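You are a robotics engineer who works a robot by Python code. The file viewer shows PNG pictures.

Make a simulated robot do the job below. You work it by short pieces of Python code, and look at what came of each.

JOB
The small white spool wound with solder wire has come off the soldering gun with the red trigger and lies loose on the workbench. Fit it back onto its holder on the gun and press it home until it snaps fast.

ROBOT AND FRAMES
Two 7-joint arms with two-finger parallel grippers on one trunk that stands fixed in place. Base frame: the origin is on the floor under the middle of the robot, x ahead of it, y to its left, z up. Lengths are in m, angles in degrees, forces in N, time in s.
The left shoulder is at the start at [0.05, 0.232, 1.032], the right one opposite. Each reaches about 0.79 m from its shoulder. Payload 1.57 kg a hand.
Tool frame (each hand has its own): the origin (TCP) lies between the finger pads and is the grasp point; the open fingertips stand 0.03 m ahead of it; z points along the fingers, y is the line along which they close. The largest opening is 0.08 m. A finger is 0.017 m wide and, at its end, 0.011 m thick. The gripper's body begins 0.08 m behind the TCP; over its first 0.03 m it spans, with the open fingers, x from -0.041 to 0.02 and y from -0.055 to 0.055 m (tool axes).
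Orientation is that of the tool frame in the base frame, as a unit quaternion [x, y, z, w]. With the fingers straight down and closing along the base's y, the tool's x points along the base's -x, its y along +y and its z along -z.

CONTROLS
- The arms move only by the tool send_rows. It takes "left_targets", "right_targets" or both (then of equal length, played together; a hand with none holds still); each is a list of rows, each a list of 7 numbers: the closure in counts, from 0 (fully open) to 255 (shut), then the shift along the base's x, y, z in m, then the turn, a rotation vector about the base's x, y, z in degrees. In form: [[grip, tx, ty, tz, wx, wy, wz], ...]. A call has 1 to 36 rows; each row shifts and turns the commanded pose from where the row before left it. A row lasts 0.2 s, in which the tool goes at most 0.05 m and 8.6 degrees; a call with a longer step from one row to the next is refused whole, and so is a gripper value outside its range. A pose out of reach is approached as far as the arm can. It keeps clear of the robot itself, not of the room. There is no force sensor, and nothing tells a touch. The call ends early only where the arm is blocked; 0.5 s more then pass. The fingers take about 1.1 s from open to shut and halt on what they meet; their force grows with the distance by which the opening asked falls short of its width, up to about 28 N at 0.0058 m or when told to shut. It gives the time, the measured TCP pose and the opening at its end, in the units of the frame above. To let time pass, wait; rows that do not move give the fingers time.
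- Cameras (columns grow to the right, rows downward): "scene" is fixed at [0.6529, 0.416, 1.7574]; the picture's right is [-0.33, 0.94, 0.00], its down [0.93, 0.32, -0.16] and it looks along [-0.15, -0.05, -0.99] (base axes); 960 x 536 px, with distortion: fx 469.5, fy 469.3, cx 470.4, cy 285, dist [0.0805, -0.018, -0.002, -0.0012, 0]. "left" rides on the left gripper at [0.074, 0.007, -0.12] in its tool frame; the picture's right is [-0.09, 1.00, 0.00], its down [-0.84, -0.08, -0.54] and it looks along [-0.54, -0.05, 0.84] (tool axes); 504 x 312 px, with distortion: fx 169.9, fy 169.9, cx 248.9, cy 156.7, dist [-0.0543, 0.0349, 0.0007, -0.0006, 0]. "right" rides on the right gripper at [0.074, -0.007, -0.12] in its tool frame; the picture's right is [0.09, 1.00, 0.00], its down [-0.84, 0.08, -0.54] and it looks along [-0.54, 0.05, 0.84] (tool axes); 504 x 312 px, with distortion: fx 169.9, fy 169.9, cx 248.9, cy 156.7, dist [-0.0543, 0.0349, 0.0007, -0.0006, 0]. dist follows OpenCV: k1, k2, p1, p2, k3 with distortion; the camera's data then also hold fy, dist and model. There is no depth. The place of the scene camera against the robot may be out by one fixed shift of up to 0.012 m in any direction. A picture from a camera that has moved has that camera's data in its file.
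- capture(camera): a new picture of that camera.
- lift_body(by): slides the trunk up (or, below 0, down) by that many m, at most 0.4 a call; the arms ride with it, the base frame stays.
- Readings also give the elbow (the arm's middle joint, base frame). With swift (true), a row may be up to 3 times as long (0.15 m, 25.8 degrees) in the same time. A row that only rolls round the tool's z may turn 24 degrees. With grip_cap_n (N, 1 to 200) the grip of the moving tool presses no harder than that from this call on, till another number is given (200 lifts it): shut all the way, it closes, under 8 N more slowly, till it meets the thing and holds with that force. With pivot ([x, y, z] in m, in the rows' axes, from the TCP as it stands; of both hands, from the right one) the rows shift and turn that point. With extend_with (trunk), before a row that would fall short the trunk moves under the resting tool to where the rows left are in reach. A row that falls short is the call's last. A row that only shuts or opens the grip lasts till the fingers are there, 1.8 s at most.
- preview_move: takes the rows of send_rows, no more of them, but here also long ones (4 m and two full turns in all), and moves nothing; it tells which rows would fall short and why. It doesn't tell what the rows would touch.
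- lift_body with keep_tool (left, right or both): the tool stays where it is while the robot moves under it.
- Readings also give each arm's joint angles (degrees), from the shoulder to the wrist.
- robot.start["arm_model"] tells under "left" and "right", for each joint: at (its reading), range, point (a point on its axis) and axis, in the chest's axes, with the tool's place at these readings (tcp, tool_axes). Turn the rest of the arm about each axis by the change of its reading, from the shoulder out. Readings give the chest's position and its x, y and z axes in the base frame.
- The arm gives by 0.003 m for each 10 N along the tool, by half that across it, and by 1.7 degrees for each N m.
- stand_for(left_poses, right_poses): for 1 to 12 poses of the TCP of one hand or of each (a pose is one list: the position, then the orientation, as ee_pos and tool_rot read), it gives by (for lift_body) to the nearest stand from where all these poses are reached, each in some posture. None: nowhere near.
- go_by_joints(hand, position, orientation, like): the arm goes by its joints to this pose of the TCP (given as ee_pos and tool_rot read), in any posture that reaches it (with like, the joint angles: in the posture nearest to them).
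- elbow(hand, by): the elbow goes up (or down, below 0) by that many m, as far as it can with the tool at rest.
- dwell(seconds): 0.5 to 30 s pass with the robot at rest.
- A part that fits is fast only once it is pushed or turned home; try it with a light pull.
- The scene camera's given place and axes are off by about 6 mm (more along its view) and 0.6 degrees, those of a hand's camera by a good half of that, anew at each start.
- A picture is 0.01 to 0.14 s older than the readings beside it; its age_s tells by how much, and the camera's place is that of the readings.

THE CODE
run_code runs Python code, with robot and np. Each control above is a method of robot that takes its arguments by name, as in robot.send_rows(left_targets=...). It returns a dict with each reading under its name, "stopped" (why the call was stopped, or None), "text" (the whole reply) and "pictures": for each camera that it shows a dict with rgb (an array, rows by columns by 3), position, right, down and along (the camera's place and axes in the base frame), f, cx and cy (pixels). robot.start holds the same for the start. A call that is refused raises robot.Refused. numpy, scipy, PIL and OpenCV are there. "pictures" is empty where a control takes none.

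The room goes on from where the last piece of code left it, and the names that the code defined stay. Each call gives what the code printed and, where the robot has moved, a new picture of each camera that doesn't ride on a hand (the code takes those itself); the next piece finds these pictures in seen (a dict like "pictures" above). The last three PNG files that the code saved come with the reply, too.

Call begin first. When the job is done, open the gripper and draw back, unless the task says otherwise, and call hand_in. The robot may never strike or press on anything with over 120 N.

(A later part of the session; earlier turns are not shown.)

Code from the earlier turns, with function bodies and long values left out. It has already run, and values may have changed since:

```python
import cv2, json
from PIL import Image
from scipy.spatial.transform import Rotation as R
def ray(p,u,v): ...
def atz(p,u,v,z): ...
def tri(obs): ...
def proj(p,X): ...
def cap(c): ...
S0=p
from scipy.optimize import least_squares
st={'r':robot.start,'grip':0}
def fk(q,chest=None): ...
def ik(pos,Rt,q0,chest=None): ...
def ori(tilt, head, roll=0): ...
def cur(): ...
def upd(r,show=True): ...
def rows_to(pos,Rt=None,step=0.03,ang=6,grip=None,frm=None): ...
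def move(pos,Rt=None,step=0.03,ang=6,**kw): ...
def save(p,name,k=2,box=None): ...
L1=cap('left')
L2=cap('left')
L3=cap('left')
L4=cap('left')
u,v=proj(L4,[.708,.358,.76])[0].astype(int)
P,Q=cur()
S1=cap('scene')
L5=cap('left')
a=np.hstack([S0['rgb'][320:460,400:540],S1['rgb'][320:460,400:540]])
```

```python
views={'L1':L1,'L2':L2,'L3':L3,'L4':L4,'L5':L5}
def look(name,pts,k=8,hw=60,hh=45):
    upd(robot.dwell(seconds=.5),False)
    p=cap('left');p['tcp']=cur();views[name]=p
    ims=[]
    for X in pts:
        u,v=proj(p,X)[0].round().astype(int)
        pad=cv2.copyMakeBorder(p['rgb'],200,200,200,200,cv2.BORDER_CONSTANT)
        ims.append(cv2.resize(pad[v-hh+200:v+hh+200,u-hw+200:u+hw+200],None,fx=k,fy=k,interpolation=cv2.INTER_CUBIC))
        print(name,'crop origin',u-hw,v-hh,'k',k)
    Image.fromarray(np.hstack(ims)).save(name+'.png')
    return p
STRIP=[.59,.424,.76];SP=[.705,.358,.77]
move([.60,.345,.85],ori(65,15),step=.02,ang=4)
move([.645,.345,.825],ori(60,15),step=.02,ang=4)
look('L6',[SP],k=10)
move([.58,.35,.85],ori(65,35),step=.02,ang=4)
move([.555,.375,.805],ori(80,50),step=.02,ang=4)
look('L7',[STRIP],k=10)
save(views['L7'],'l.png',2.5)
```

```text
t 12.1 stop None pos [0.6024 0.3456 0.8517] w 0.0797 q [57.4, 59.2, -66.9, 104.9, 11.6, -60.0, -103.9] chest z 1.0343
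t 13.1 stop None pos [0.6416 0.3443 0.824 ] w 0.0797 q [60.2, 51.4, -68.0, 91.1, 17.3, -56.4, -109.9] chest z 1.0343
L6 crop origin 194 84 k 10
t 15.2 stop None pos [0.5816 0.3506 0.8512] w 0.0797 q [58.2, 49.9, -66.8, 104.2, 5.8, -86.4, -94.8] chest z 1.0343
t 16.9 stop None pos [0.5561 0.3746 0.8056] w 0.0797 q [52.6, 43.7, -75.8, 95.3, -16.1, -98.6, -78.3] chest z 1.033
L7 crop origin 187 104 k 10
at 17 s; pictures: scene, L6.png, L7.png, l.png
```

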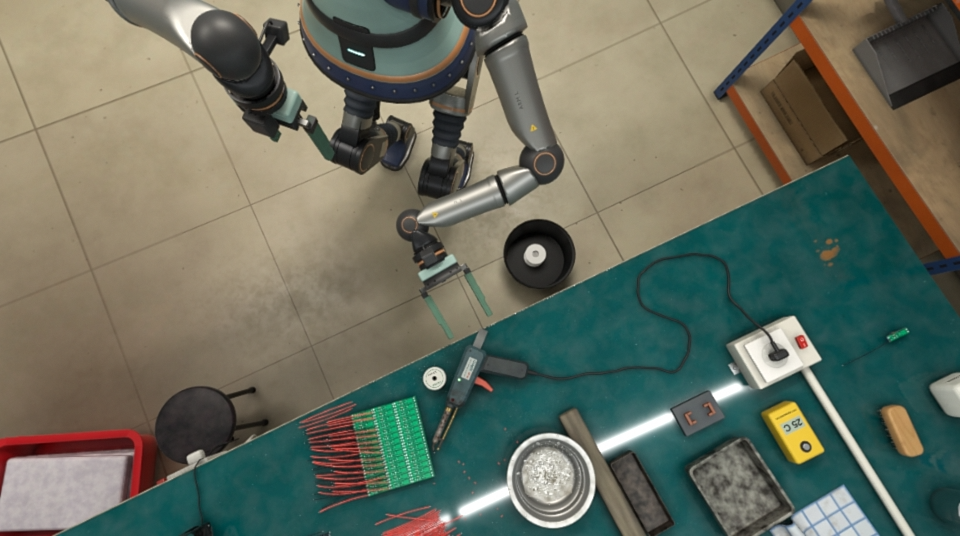

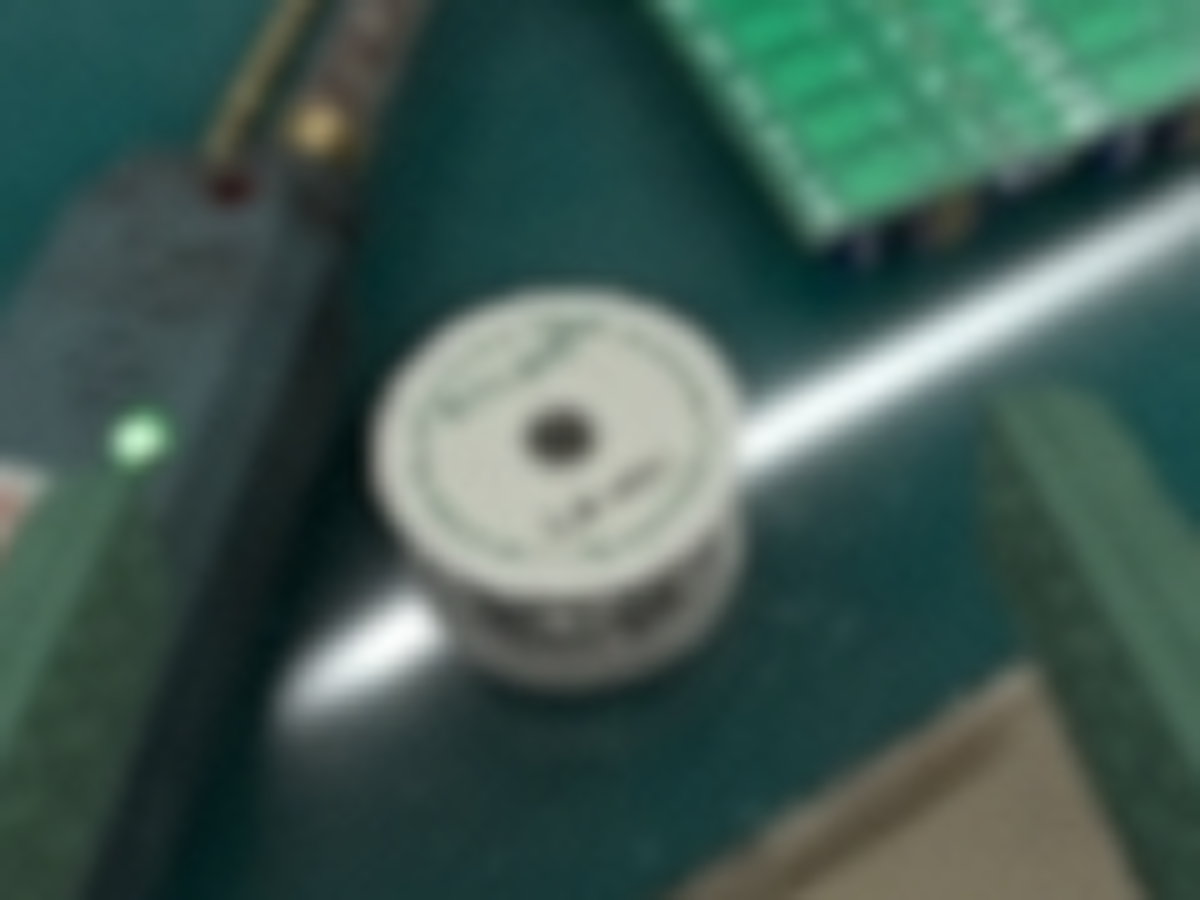

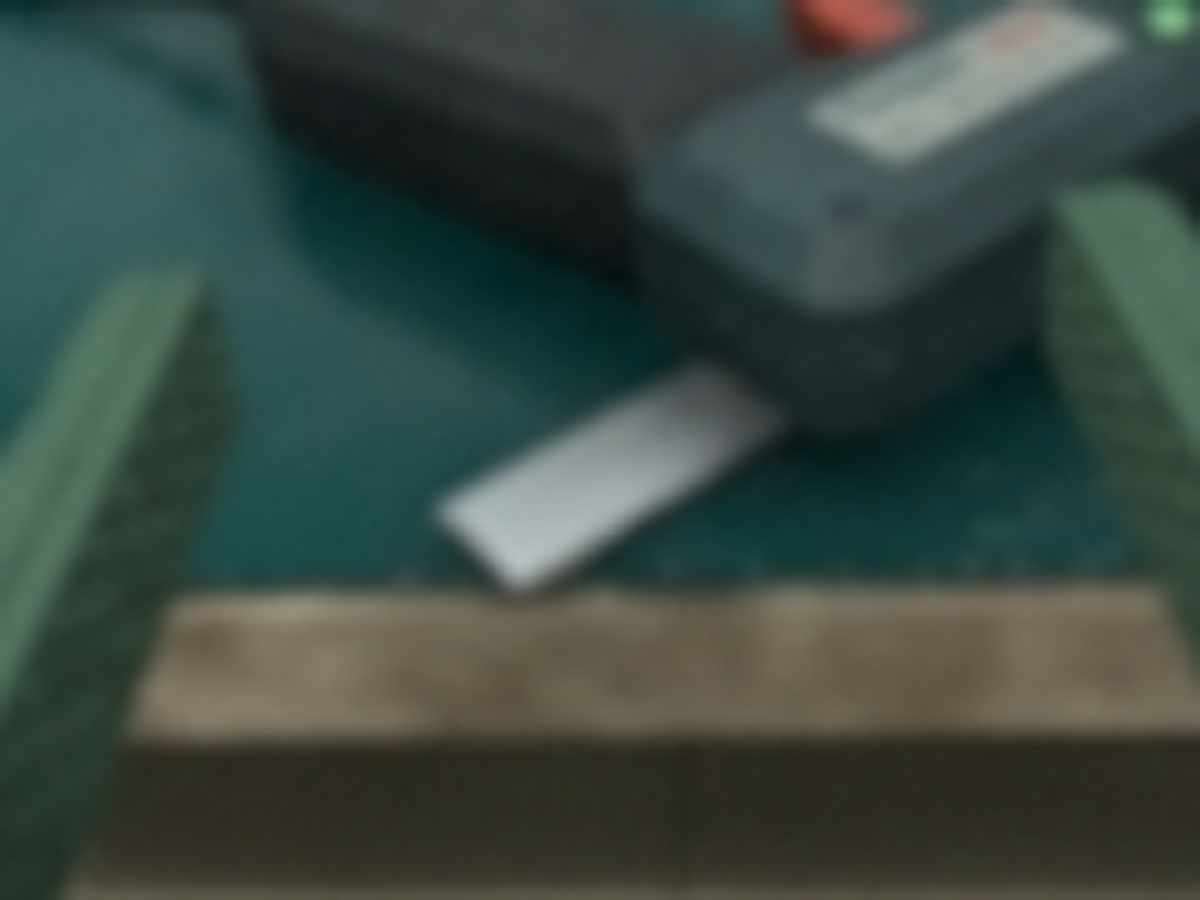

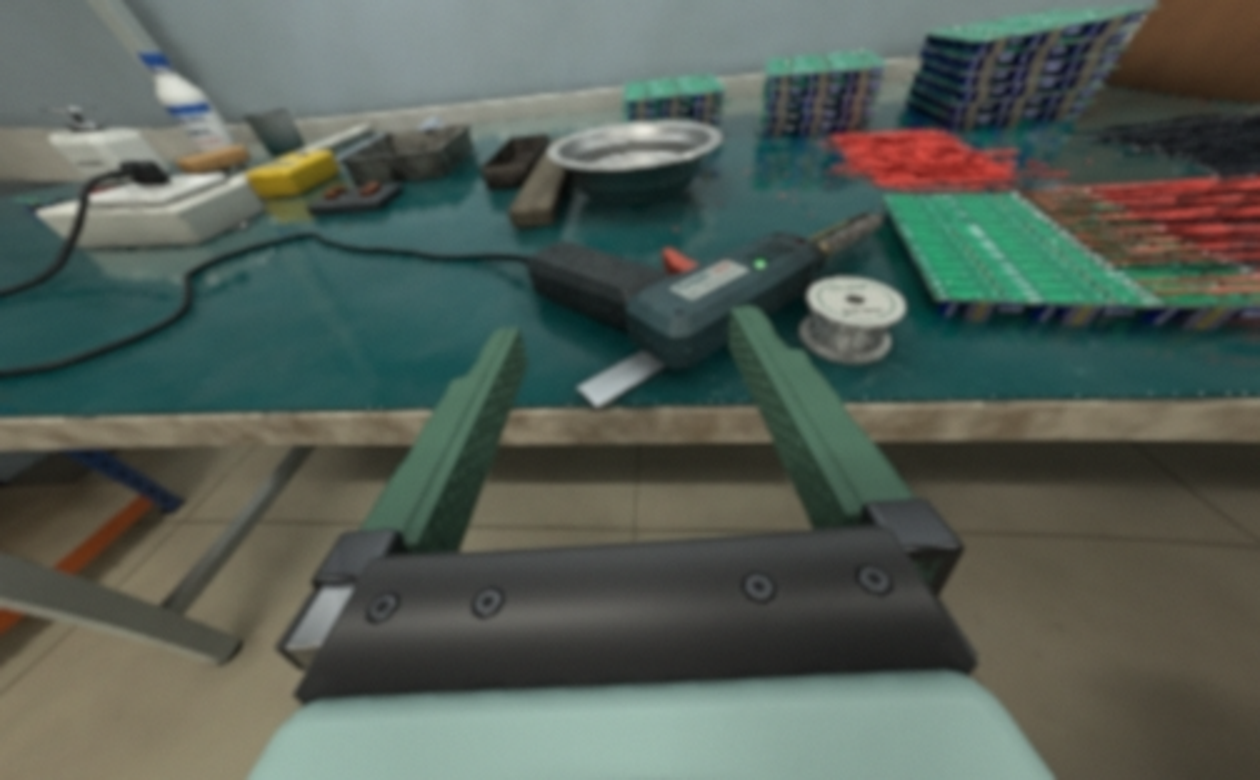

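```python
move([.565,.39,.85],ori(60,25),step=.02,ang=4)
move([.585,.422,.835],ori(35,0),step=.02,ang=4)
look('L8',[[.61,.42,.77]],k=10)
move([.585,.43,.835],ori(50,-30),step=.02,ang=4)
look('L9',[[.61,.42,.77]],k=10)
save(views['L8'],'l.png',2.5)
```

```text
t 19.3 stop None pos [0.5647 0.3911 0.8494] w 0.0797 q [59.1, 64.6, -67.7, 109.5, 17.3, -70.2, -100.6] chest z 1.033
t 21.5 stop None pos [0.584  0.4205 0.8351] w 0.0797 q [69.4, 64.3, -66.1, 84.3, 69.3, -61.2, -159.4] chest z 1.033
L8 crop origin 191 91 k 10
t 23.2 stop None pos [0.5833 0.4246 0.8341] w 0.0797 q [81.0, 69.1, -85.6, 83.7, 83.4, -46.4, -172.5] chest z 1.036
L9 crop origin 190 94 k 10
at 24 s; pictures: scene, L8.png, L9.png, l.png
```

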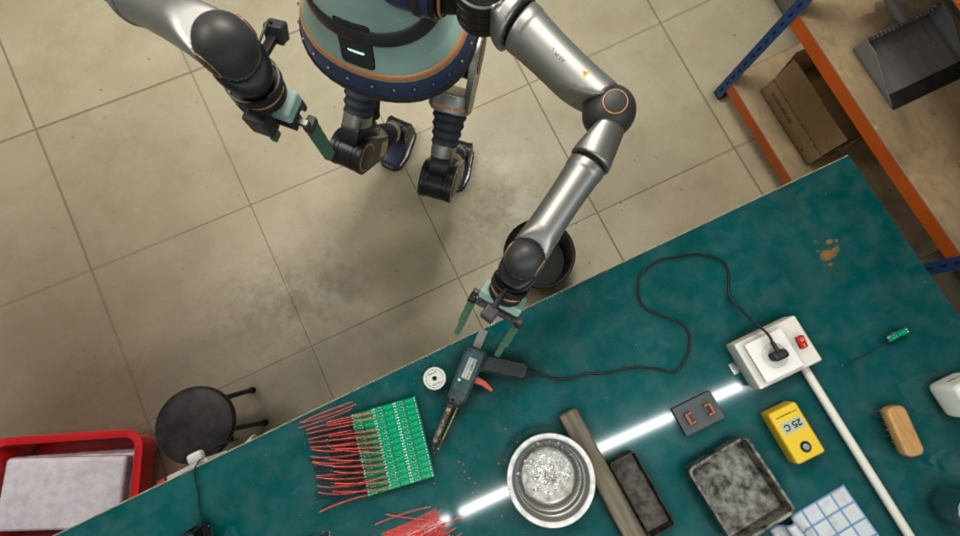

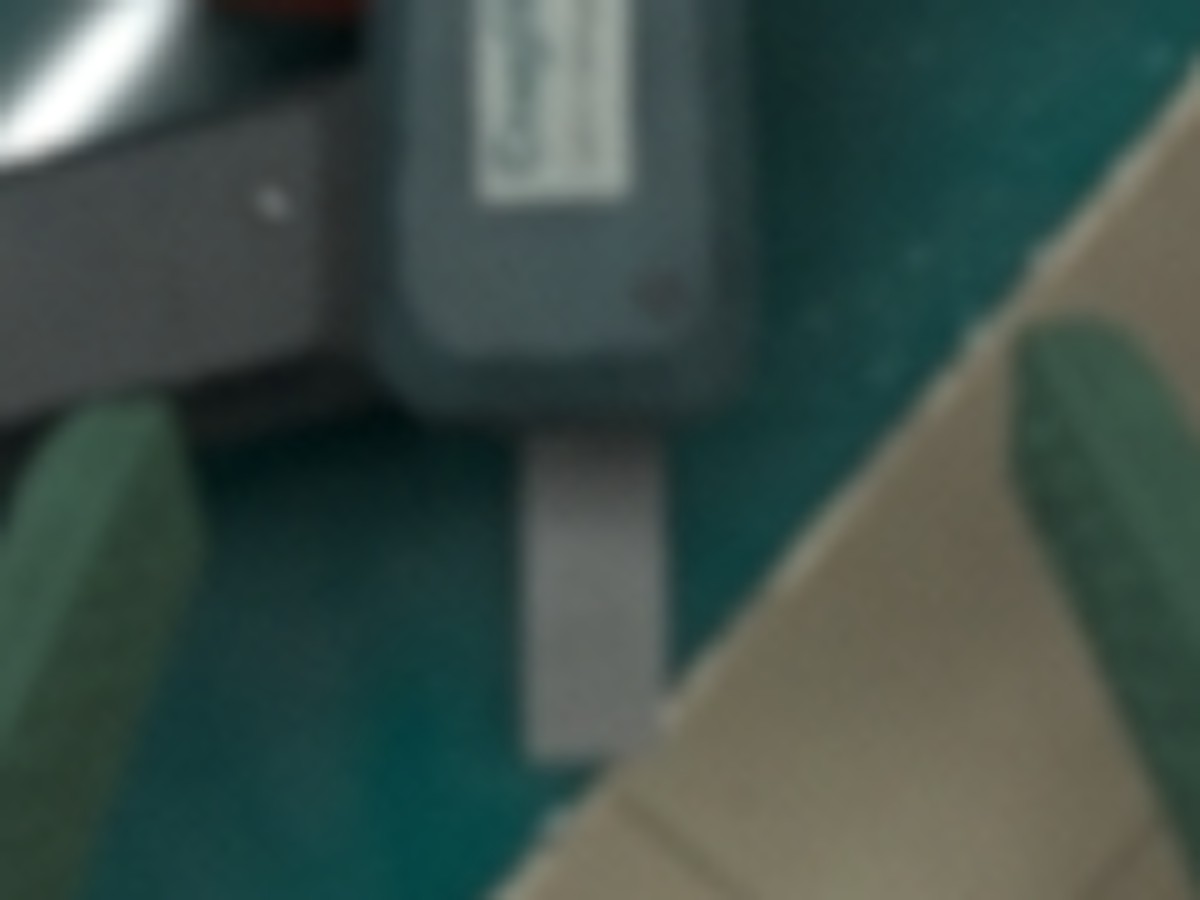

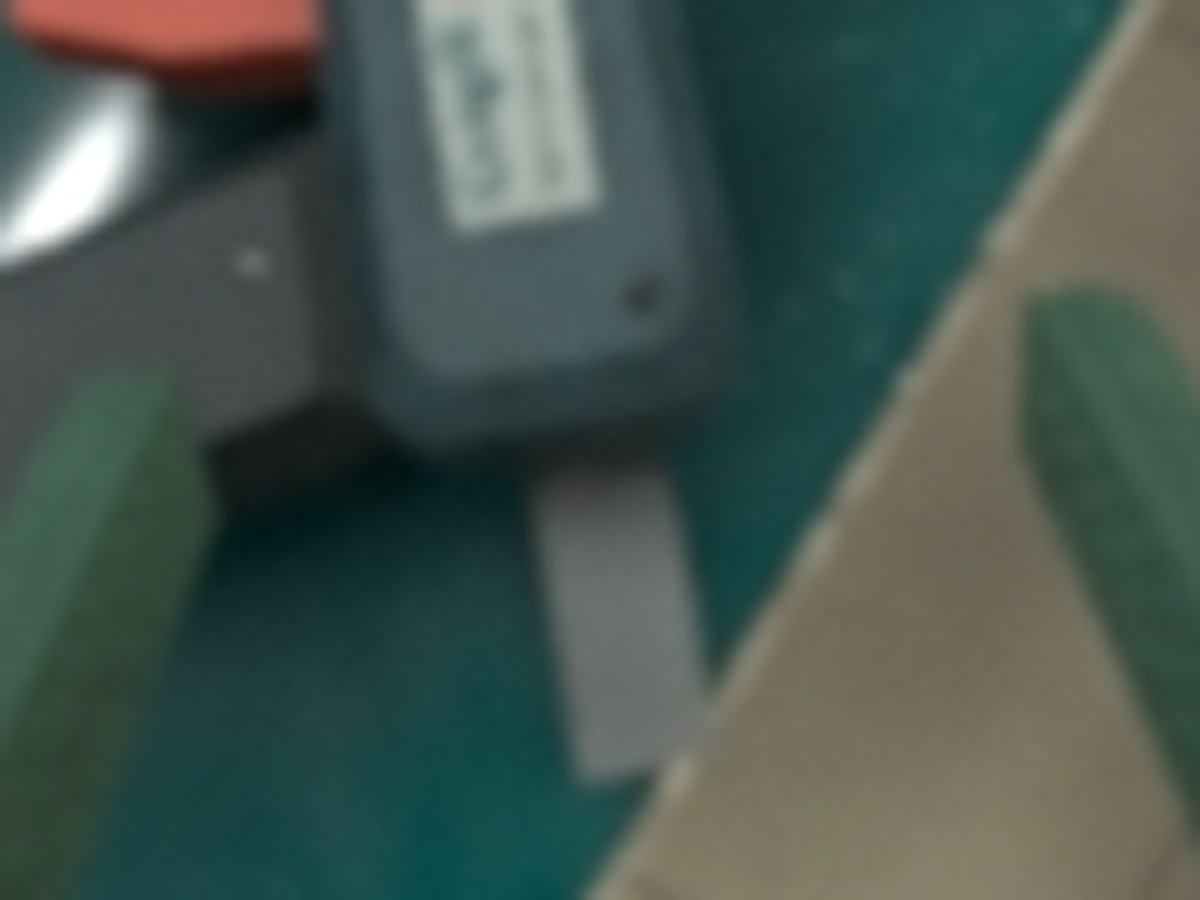

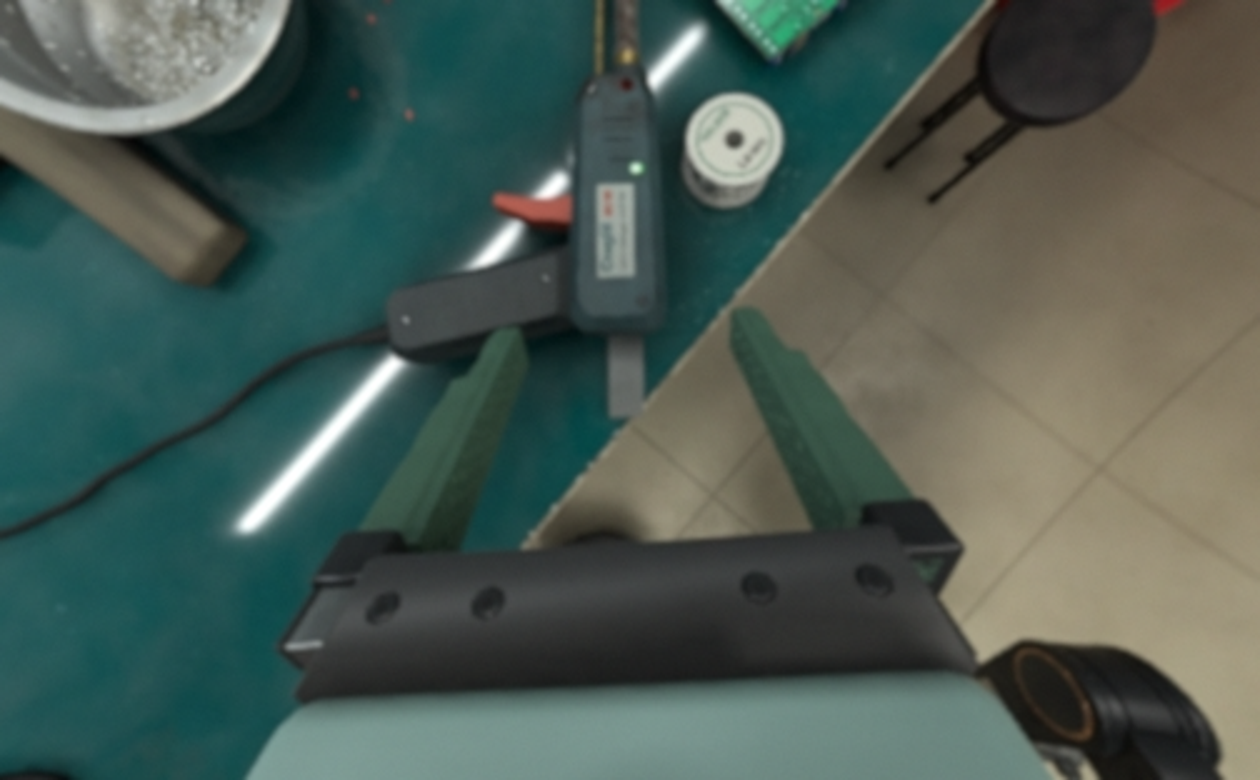

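```python
print(robot.send_rows(left_targets=[[0,0,0,0.01,0,0,0]])['stopped']);upd(robot.dwell(seconds=.5))
move([.585,.41,.85],ori(45,5),step=.02,ang=4)
def blob(p,X,kind,rad=5):
    u,v=proj(p,X)[0]
    im=p['rgb'].astype(float)
    g=im[...,1] if kind=='b' else -im.mean(2)
    g=cv2.GaussianBlur(g,(0,0),.8)
    ui,vi=int(round(u)),int(round(v))
    w=g[vi-rad:vi+rad+1,ui-rad:ui+rad+1]
    j,i=np.unravel_index(w.argmax(),w.shape);ui+=i-rad;vi+=j-rad
    w=g[vi-3:vi+4,ui-3:ui+4];w=np.clip(w-(w.max()+w.min())/2,0,None)
    yy,xx=np.mgrid[-3:4,-3:4]
    return ui+(w*xx).sum()/w.sum(),vi+(w*yy).sum()/w.sum()
def cp(o,k,x,y): return o[0]+(x+.5)/k-.5,o[1]+(y+.5)/k-.5
obs={'led':{},'sp':{},'cL':{},'cR':{},'labL':{},'labR':{},'pcb':{}}
led0,_=tri([(L2,*cp((210,55),8,440,151)),(views['L6'],*cp((194,84),10,138,438)),(views['L8'],636/2.5,168/2.5)])
sp0,_=tri([(L2,*cp((210,55),8,686,166)),(views['L6'],*cp((194,84),10,560,437)),(views['L7'],855/2.5,299/2.5)])
print(led0,sp0)
for n,p in views.items():
    obs['led'][n]=blob(p,led0,'b',3)
    if n not in('L4','L5'): obs['sp'][n]=blob(p,sp0,'d',2)
obs['cL']={'L2':cp((210,55),8,200,680),'L7':cp((187,104),10,432,516),'L8':cp((191,91),10,526,764),'L9':cp((190,94),10,581,786)}
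obs['cR']={'L2':cp((210,55),8,305,697),'L7':cp((187,104),10,516,595),'L8':cp((191,91),10,668,762)}
obs['labL']={'L2':cp((210,55),8,278,312),'L4':cp((186,147),8,397,139),'L7':cp((187,104),10,805,115),'L8':cp((191,91),10,478,203),'L9':cp((190,94),10,455,235)}
obs['labR']={'L2':cp((210,55),8,373,322),'L4':cp((186,147),8,540,145),'L7':cp((187,104),10,898,167),'L8':cp((191,91),10,633,200),'L9':cp((190,94),10,605,207)}
del obs['pcb']
for k,o in obs.items(): print(k,tri([(views[n],*uv) for n,uv in o.items()]))
def corr(p,x):
    B=np.stack([p['right'],p['down'],p['along']],1)
    q=dict(p);q['position']=p['position']+B@x[:3]
    B2=B@R.from_rotvec(x[3:6]).as_matrix();q['right'],q['down'],q['along']=B2.T
    return q
names=list(obs)
def res(x):
    r=[x[:3]/.003,x[3:6]/np.radians(.35)]
    for i,k in enumerate(names):
        for n,uv in obs[k].items(): r.append((proj(corr(views[n],x),x[6+3*i:9+3*i])[0]-uv)/.35)
    return np.concatenate(r)
x0=np.r_[np.zeros(6),np.concatenate([tri([(views[n],*uv) for n,uv in obs[k].items()])[0] for k in names])]
s=least_squares(res,x0,x_scale=1e-3);CX=s.x[:6]
sd=np.sqrt(np.diag(np.linalg.inv(s.jac.T@s.jac)))
print(CX[:3],np.degrees(CX[3:]),sd[:3],np.degrees(sd[3:6]),'rms',np.sqrt((s.fun**2).mean())*.35)
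F={k:s.x[6+3*i:9+3*i] for i,k in enumerate(names)}
for i,k in enumerate(names): print(k,F[k],sd[6+3*i:9+3*i])
print(s.fun.round(1))
```

```text
None
t 24.8 stop None pos [0.5849 0.4244 0.8455] w 0.0797 q [85.8, 69.2, -89.6, 83.8, 85.0, -47.0, -172.5] chest z 1.0357
t 26.1 stop None pos [0.5843 0.4083 0.8498] w 0.0797 q [85.1, 69.2, -90.7, 94.8, 58.8, -48.0, -137.1] chest z 1.0357
[0.686  0.4103 0.7867] [0.7014 0.3621 0.7771]
led (array([0.6854, 0.4106, 0.7872]), [0.0012, 0.0004, 0.0009, 0.0005, 0.0011, 0.001, 0.0012, 0.0001, 0.0011])
sp (array([0.7006, 0.3621, 0.7777]), [0.001, 0.0009, 0.0001, 0.0007, 0.0009, 0.0006, 0.0009])
cL (array([0.5712, 0.434 , 0.7555]), [0.0012, 0.002, 0.0014, 0.0017])
cR (array([0.5701, 0.4158, 0.7549]), [0.0013, 0.0018, 0.0014])
labL (array([0.6358, 0.4322, 0.7852]), [0.0011, 0.0002, 0.001, 0.001, 0.0011])
labR (array([0.6347, 0.4144, 0.7851]), [0.0008, 0.0002, 0.0012, 0.0009, 0.0009])
[-0.0009  0.0044 -0.0003] [-0.1701 -0.1967 -0.057 ] [0.0008 0.0007 0.0006] [0.1447 0.1489 0.1179] rms 0.25082660344971797
led [0.6835 0.4124 0.7823] [0.0004 0.0006 0.0007]
sp [0.6987 0.3632 0.7727] [0.0005 0.0006 0.0008]
cL [0.5674 0.4361 0.7503] [0.0005 0.0007 0.0009]
cR [0.5664 0.4171 0.75  ] [0.0005 0.0007 0.0009]
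labL [0.6336 0.4344 0.7799] [0.0005 0.0007 0.0008]
labR [0.6325 0.4162 0.7799] [0.0004 0.0006 0.0008]
[-0.3  1.5 -0.1 -0.5 -0.6 -0.2  1.6  0.6 -0.4 -0.1  0.6 -0.3  0.7 -0.5
 -2.   0.4  0.6  0.1 -0.4 -0.2  0.4  0.  -0.6  0.1  1.3  0.6 -1.1 -0.2
 -0.2  0.6  0.7  0.1 -1.1 -0.6  1.  -0.6 -0.5 -0.1 -0.1 -0.8  0.7  0.4
  0.7  0.3 -1.   0.8 -2.  -0.1  0.7  0.1  1.3  0.   0.  -1.1  0.2  0.2
 -0.8  0.8  0.8 -0.  -0.8 -0.3 -0.7 -0.5 -0.5  0.2 -0.1  0.4  1.3 -0.3
 -0.3  0. ]
at 26 s; pictures: scene
```

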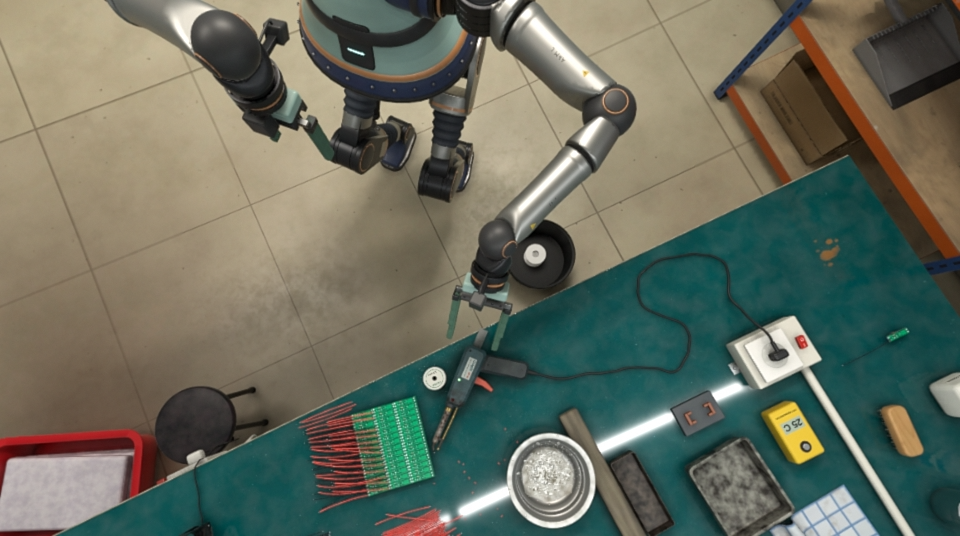

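```python
def V(n): return corr(views[n],CX)
def circ(c,r,n=48,axis=None):
    t=np.linspace(0,2*np.pi,n+1);P=np.stack([r*np.cos(t),r*np.sin(t),0*t],1)
    if axis is not None: P=axis.apply(P)
    return np.array(c)+P
def overlay(p,X,curves,k=8,hw=45,hh=40):
    u,v=proj(p,X)[0].round().astype(int)
    pad=cv2.copyMakeBorder(p['rgb'],300,300,300,300,cv2.BORDER_CONSTANT)
    im=cv2.resize(pad[v-hh+300:v+hh+300,u-hw+300:u+hw+300],None,fx=k,fy=k,interpolation=cv2.INTER_CUBIC)
    cols=[(255,0,0),(255,255,0),(0,255,255),(255,0,255),(0,255,0),(255,128,0)]
    for i,c in enumerate(curves):
        uv=(proj(p,c)-[u-hw,v-hh]+.5)*k-.5
        cv2.polylines(im,[(uv*16).astype(np.int32)],False,cols[i%6],1,cv2.LINE_AA,4)
    return im
sp=F['sp'].copy()
cs=[circ([sp[0],sp[1],.7715],.023),circ([sp[0],sp[1],.7455],.023)]
Image.fromarray(np.vstack([np.hstack([overlay(V(n),sp-[0,0,.012],cs,10,32,32) for n in ns]) for ns in (['L3','L6'],['L7','L8'])])).save('a.png')
# bench edge height: intersect edge rays from two views
for z in [.742,.744,.746,.748,.75]:
    a=[atz(V('L7'),*cp((187,104),10,x,y),z) for x,y in[(250,592),(1100,583)]]
    b=[atz(V('L8'),*cp((191,91),10,x,y),z) for x,y in[(700,660),(1100,170)]]
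    print(z,[round(float(q[0]+q[1]),4) for q in a+b],a,b)
for n,pts,z in [('L8',[(520,430),(665,428)],.765),('L8',[(522,500),(667,500)],.75),('L7',[(705,358),(795,420)],.75)]:
    o={'L8':(191,91),'L7':(187,104)}[n]
    print(n,[atz(V(n),*cp(o,10,*q),z) for q in pts])
# fingertip check
P,Q=views['L8']['tcp']
fs=[P+Q.apply([[.0085,s*.04,-.02],[.0085,s*.04,.03],[-.0085,s*.04,.03],[-.0085,s*.04,-.02]]) for s in(1,-1)]
Image.fromarray(np.vstack([overlay(V('L8'),P,fs,7,80,35),overlay(views['L8'],P,fs,7,80,35)])).save('b.png')
```

```text
0.742 [0.9966, 0.9961, 0.9922, 0.9952] [array([0.5459, 0.4507, 0.742 ]), array([0.6233, 0.3729, 0.742 ])] [array([0.5798, 0.4124, 0.742 ]), array([0.6428, 0.3524, 0.742 ])]
0.744 [0.9937, 0.9933, 0.9921, 0.9952] [array([0.5451, 0.4486, 0.744 ]), array([0.6215, 0.3718, 0.744 ])] [array([0.5797, 0.4124, 0.744 ]), array([0.6422, 0.353 , 0.744 ])]
0.746 [0.9909, 0.9905, 0.9921, 0.9951] [array([0.5444, 0.4465, 0.746 ]), array([0.6198, 0.3707, 0.746 ])] [array([0.5797, 0.4124, 0.746 ]), array([0.6416, 0.3536, 0.746 ])]
0.748 [0.9881, 0.9877, 0.9921, 0.9951] [array([0.5437, 0.4444, 0.748 ]), array([0.6181, 0.3696, 0.748 ])] [array([0.5796, 0.4125, 0.748 ]), array([0.641 , 0.3541, 0.748 ])]
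0.75 [0.9853, 0.9848, 0.9921, 0.995] [array([0.543 , 0.4423, 0.75  ]), array([0.6163, 0.3685, 0.75  ])] [array([0.5796, 0.4125, 0.75  ]), array([0.6404, 0.3547, 0.75  ])]
L8 [array([0.6093, 0.4329, 0.765 ]), array([0.6081, 0.4149, 0.765 ])]
L8 [array([0.6026, 0.4344, 0.75  ]), array([0.601 , 0.4152, 0.75  ])]
L7 [array([0.6143, 0.4353, 0.75  ]), array([0.6132, 0.4163, 0.75  ])]
at 26 s; pictures: a.png, b.png
```

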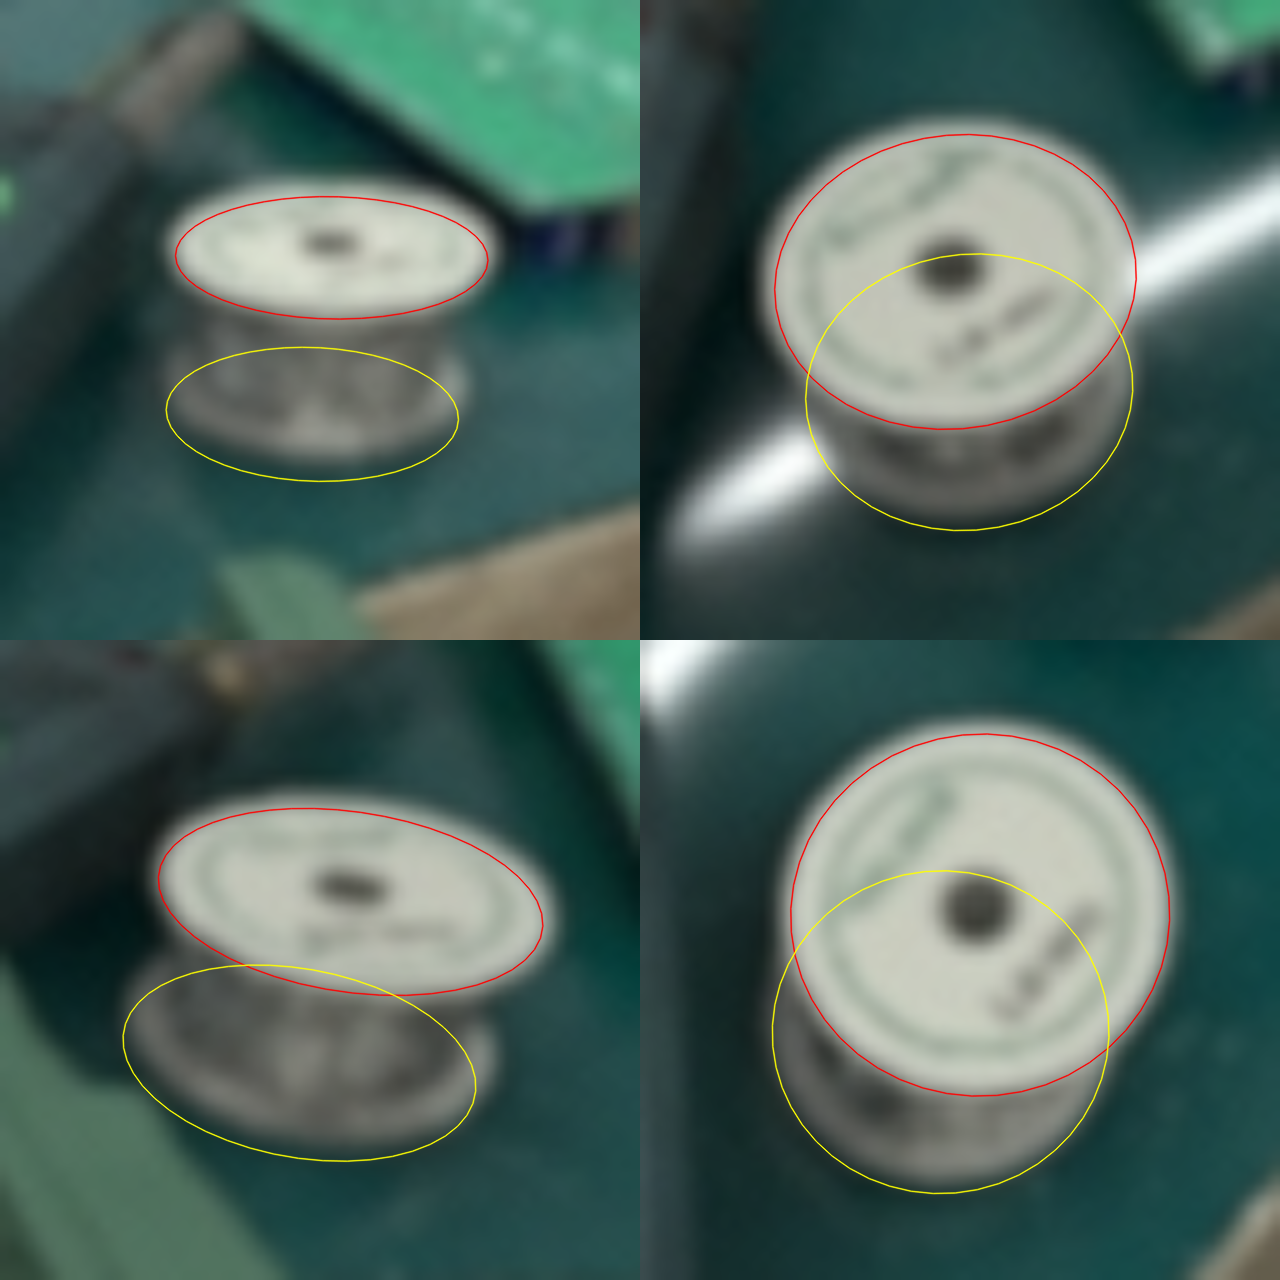

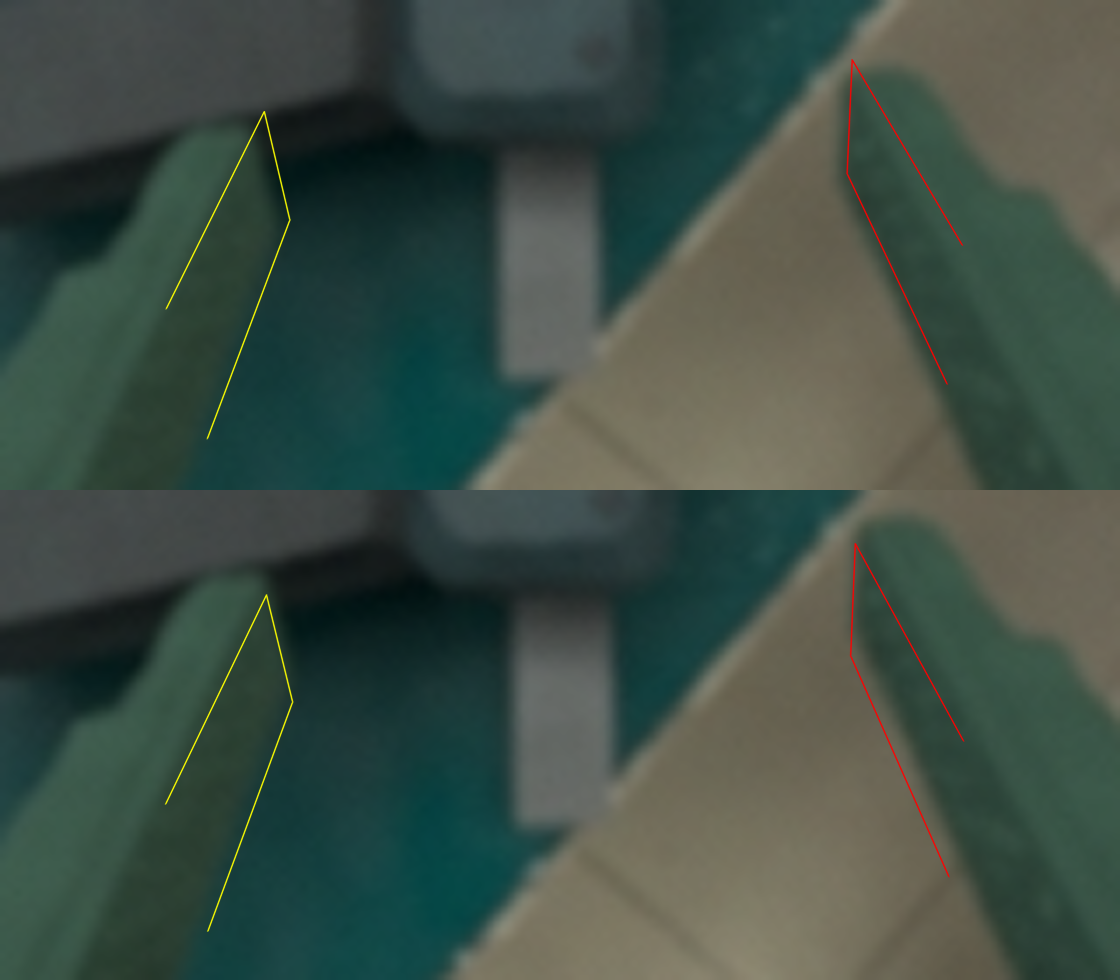

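```python
print('pcb',tri([(V('L6'),*cp((194,84),10,815,248)),(V('L8'),*cp((0,0),2.5,773,59)),(V('L4'),*cp((237,84),8,582,235)),(V('L7'),*cp((0,0),2.5,938,302))]))
def gunline(y0,y1,z): return np.array([[.612,y0,z],[.73,y1,z]])
cs=[circ([sp[0],sp[1],.773],.024),circ([sp[0],sp[1],.749],.024),gunline(.403,.398,.774),gunline(.403,.398,.754)]
Image.fromarray(np.hstack([overlay(V(n),[.68,.39,.77],cs,7,45,65) for n in ['L8','L5']])).save('a.png')
q0=np.array([70,40,-75,60,40,-80,-110.])
for a,h in [(42,52),(45,55),(48,57),(50,60),(55,60),(55,65),(60,65)]:
    o=ori(a,h);tcp=np.array([sp[0],sp[1],.772])-o.apply([.004,0,.016])
    for cz in [1.035,.98,.93]:
        q,e=ik(tcp,o,q0,np.array([0.001,0,cz]));print(a,h,cz,q.round(0),round(e,3),fk(q,np.array([0,0,cz]))[2][3])
```

```text
pcb (array([0.7476, 0.3371, 0.7596]), [0.0009, 0.0006, 0.0008, 0.0008])
42 52 1.035 [  76.   19.  -76.   38.   34.  -72. -102.] 0.0 [0.3272 0.3093 0.9693]
42 52 0.98 [  80.   21.  -75.   42.   35.  -79. -104.] 0.0 [0.3284 0.3207 0.9378]
42 52 0.93 [  85.   22.  -74.   44.   37.  -83. -107.] 0.0 [0.3302 0.3228 0.9112]
45 55 1.035 [ 76.  17. -78.  35.  31. -73. -97.] 0.0 [0.3298 0.2979 0.9678]
45 55 0.98 [  80.   19.  -77.   41.   32.  -79. -100.] 0.0 [0.3308 0.3116 0.9361]
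45 55 0.93 [  85.   20.  -76.   43.   34.  -84. -103.] 0.0 [0.3325 0.315  0.9094]
48 57 1.035 [ 75.  15. -80.  33.  28. -73. -94.] 0.0 [0.3313 0.2886 0.9656]
48 57 0.98 [ 80.  18. -78.  40.  30. -80. -97.] 0.0 [0.3323 0.3047 0.9338]
48 57 0.93 [  84.   19.  -77.   42.   31.  -84. -100.] 0.0 [0.3339 0.3095 0.9069]
50 60 1.035 [ 76.  11. -81.  26.  27. -73. -92.] 0.0 [0.3349 0.2677 0.9665]
50 60 0.98 [ 80.  15. -79.  35.  28. -80. -94.] 0.0 [0.3359 0.2892 0.9342]
50 60 0.93 [ 85.  16. -78.  38.  29. -85. -97.] 0.0 [0.3373 0.2959 0.9073]
55 60 1.035 [ 75.  11. -84.  28.  23. -73. -87.] 0.0 [0.3331 0.2676 0.9594]
55 60 0.98 [ 79.  15. -82.  38.  24. -81. -90.] 0.0 [0.3344 0.2907 0.9274]
55 60 0.93 [ 83.  17. -80.  42.  25. -85. -94.] 0.0 [0.3359 0.2992 0.9001]
55 65 1.035 [ 76.   0. -78.   8.  19. -68. -89.] 0.379 [0.3363 0.2131 0.9659]
55 65 0.98 [ 80.   7. -83.  23.  26. -79. -90.] 0.0 [0.3409 0.2504 0.9338]
55 65 0.93 [ 85.  10. -82.  29.  26. -84. -93.] 0.0 [0.3423 0.2655 0.9062]
60 65 1.035 [ 74.  -1. -82.   8.  16. -68. -85.] 0.426 [0.3338 0.2085 0.9576]
60 65 0.98 [ 79.   7. -86.  24.  22. -79. -86.] 0.0 [0.3397 0.2492 0.9263]
60 65 0.93 [ 83.  11. -84.  32.  22. -85. -90.] 0.0 [0.3414 0.2669 0.8987]
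at 26 s; pictures: a.png
```

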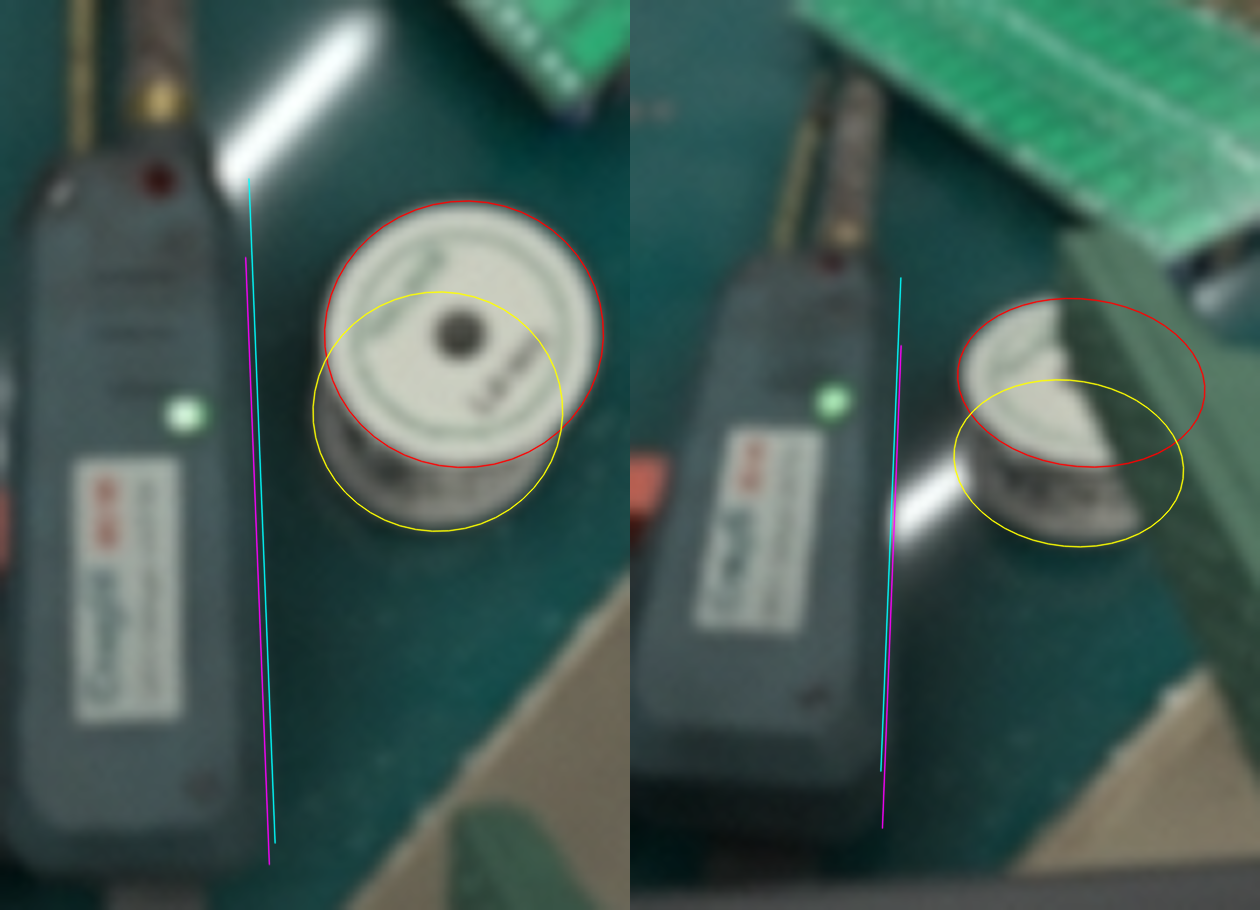

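```python
def servo(pos,Rt,tol=.0006,n=3,step=.01,**kw):
    for i in range(n):
        move(pos,Rt,step=step,ang=3,**kw)
        upd(robot.dwell(seconds=.5),False)
        P,Q=cur();e=np.array(pos)-P;ea=(Rt*Q.inv()).magnitude()*57.3
        if np.linalg.norm(e)<tol and ea<.4: break
    print('servo err',e*1000,round(ea,2))
def grip(g,**kw):
    st['grip']=g
    return upd(robot.send_rows(left_targets=[[g,0,0,0,0,0,0]]*2,**kw))
upd(robot.lift_body(by=-.06,keep_tool='left'))
OG=ori(45,57);OFF=np.array([.004,0,.017])
G=np.array([sp[0],sp[1],.772])-OG.apply(OFF)
move([.63,.37,.85],ori(45,30),step=.02,ang=4)
move(G+[0,0,.06],OG,step=.02,ang=4)
grip(74)
servo(G+[0,0,.035],OG)
look('L10',[[sp[0],sp[1],.772]],k=8)
Image.fromarray(overlay(V('L10'),sp,cs,8,70,50)).save('L10.png')
```

```text
t 27.7 stop None pos [0.5838 0.4087 0.8496] w 0.0797 q [90.9, 69.6, -87.4, 95.3, 64.7, -55.5, -142.1] chest z 0.9784
t 29.6 stop None pos [0.6323 0.3708 0.8518] w 0.0797 q [91.4, 49.0, -88.1, 83.4, 49.3, -74.9, -110.3] chest z 0.9784
t 31.5 stop None pos [0.6882 0.3491 0.8394] w 0.0797 q [90.5, 18.7, -88.8, 39.6, 44.8, -82.3, -99.5] chest z 0.9784
t 32.4 stop None pos [0.6883 0.3489 0.8394] w 0.0569 q [90.5, 18.7, -88.8, 39.6, 44.8, -82.3, -99.5] chest z 0.9784
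t 33.5 stop None pos [0.6905 0.3513 0.8173] w 0.0569 q [88.2, 18.7, -89.0, 39.3, 43.9, -80.5, -98.1] chest z 0.9784
t 34.2 stop None pos [0.6905 0.3513 0.8172] w 0.0569 q [88.2, 18.7, -89.0, 39.3, 43.9, -80.5, -98.2] chest z 0.9784
t 35.2 stop None pos [0.6918 0.3518 0.8143] w 0.0569 q [88.0, 18.5, -88.7, 38.7, 44.1, -80.0, -98.2] chest z 0.9784
servo err [-1.0801 -0.8415  1.7924] 0.46
L10 crop origin 191 103 k 8
at 36 s; pictures: scene, L10.png
```

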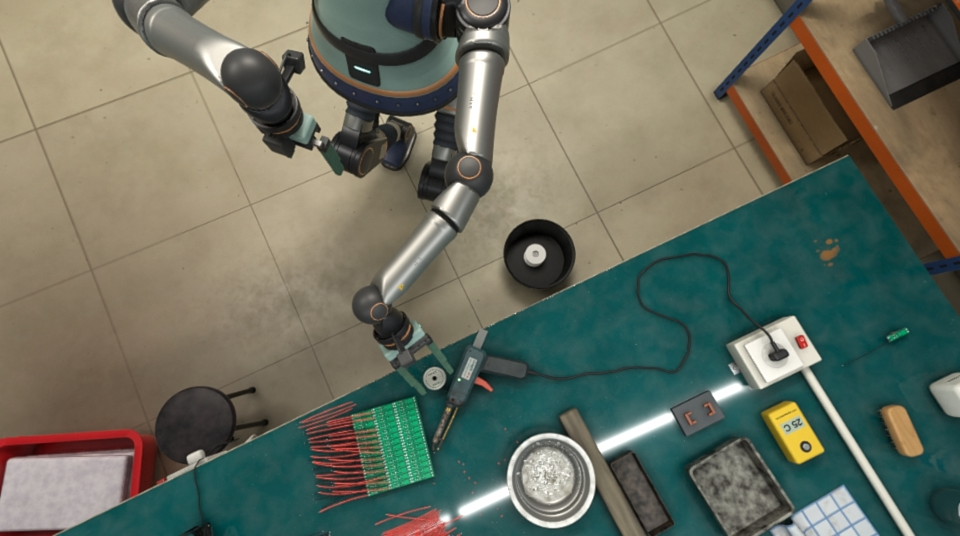

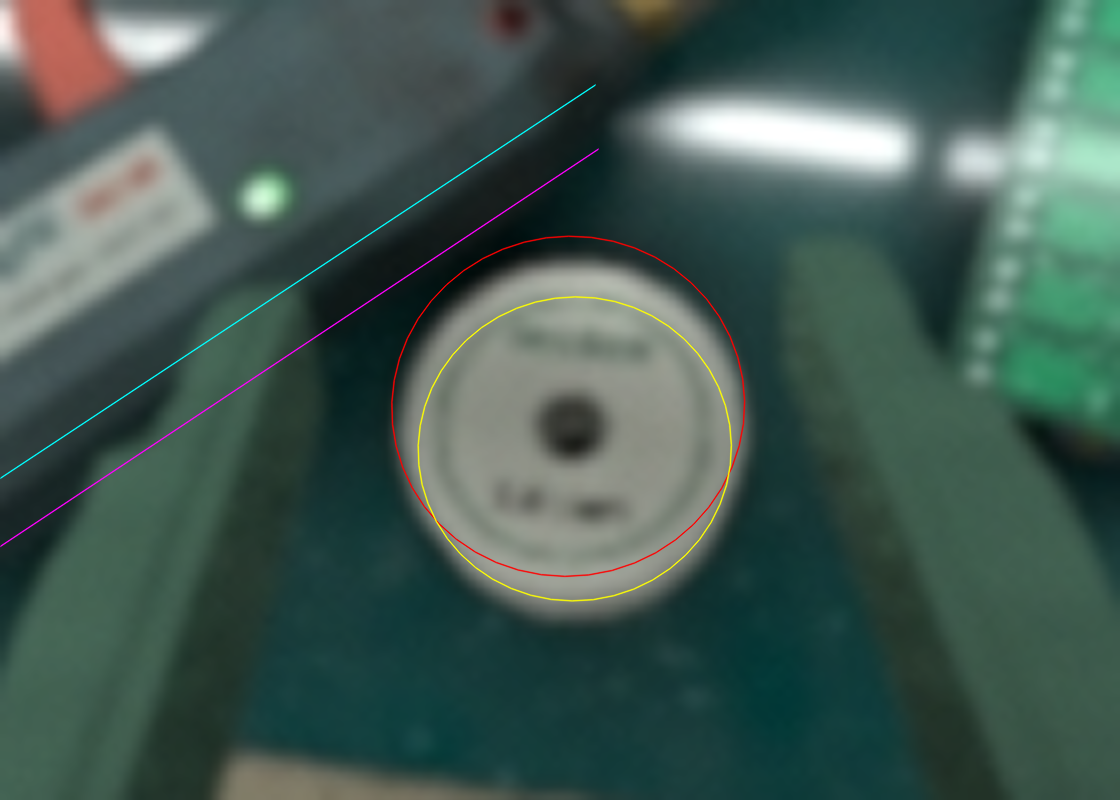

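```python
def BA():
    global CX,F,names
    names=list(obs)
    x0=np.r_[CX,np.concatenate([F[k] if k in F else tri([(V(n),*uv) for n,uv in obs[k].items()])[0] for k in names])]
    s=least_squares(res,x0,x_scale=1e-3);CX=s.x[:6]
    print(CX[:3],np.degrees(CX[3:]),'rms',np.sqrt((s.fun**2).mean())*.35)
    F={k:s.x[6+3*i:9+3*i] for i,k in enumerate(names)}
    for k in names: print(k,F[k],{n:(proj(V(n),F[k])[0]-uv).round(1).tolist() for n,uv in obs[k].items()})
p=V('L10')
obs['led']['L10']=blob(p,F['led'],'b',5);obs['sp']['L10']=blob(p,F['sp'],'d',5)
print(atz(p,*obs['led']['L10'],F['led'][2])-F['led'],atz(p,*obs['sp']['L10'],F['sp'][2])-F['sp'])
BA()
for n in ['L6','L7','L8','L9','L10']:
    P,Q=views[n]['tcp'];q=views[n]
    print(n,Q.inv().apply(q['position']-P),Q.inv().apply(q['along']),Q.inv().apply(q['right']))
```

```text
[-0.0013 -0.0033  0.    ] [-0.0021 -0.0041  0.    ]
[ 0.0006  0.0018 -0.0022] [-0.3287 -0.0451  0.1929] rms 0.36603161706263454
led [0.6849 0.4098 0.7842] {'L1': [0.4, 0.1], 'L2': [-0.2, -0.0], 'L3': [0.3, -0.0], 'L4': [0.4, -0.4], 'L5': [-0.5, -0.2], 'L6': [0.6, 0.5], 'L7': [0.0, 0.4], 'L8': [0.0, 0.1], 'L9': [-0.5, -0.2], 'L10': [-0.5, -0.3]}
sp [0.6995 0.3603 0.7751] {'L1': [0.4, 0.1], 'L2': [-0.4, -0.2], 'L3': [0.1, 0.1], 'L6': [0.7, 0.5], 'L7': [-0.0, 0.2], 'L8': [0.6, -0.0], 'L9': [-0.2, -0.2], 'L10': [-0.5, -1.0]}
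cL [0.5688 0.4337 0.7533] {'L2': [-0.0, -0.6], 'L7': [0.3, 0.4], 'L8': [0.3, 0.4], 'L9': [-0.5, 0.2]}
cR [0.5679 0.415  0.7529] {'L2': [-0.8, -0.4], 'L7': [0.4, 0.3], 'L8': [0.3, 0.2]}
labL [0.6348 0.4319 0.7824] {'L2': [-0.1, -0.5], 'L4': [0.4, -0.3], 'L7': [-0.3, 0.6], 'L8': [0.2, 0.4], 'L9': [-0.5, -0.1]}
labR [0.6336 0.4138 0.7824] {'L2': [-0.4, -0.3], 'L4': [0.1, -0.4], 'L7': [-0.0, 0.5], 'L8': [0.4, 0.3], 'L9': [-0.4, -0.0]}
L6 [ 0.0742  0.0051 -0.1198] [-0.54   -0.0488  0.8403] [-0.0919  0.9958 -0.0012]
L7 [ 0.0737  0.0068 -0.119 ] [-0.5404 -0.0542  0.8398] [-0.0937  0.9956  0.004 ]
L8 [ 0.0733  0.0059 -0.1185] [-0.5373 -0.0507  0.8418] [-0.0942  0.9955 -0.0001]
L9 [ 0.0735  0.007  -0.119 ] [-0.5385 -0.0519  0.8411] [-0.0926  0.9957  0.0022]
L10 [ 0.0724  0.0061 -0.1208] [-0.5412 -0.0533  0.8392] [-0.092   0.9958  0.0039]
at 36 s; pictures: none, as the robot has not moved
```

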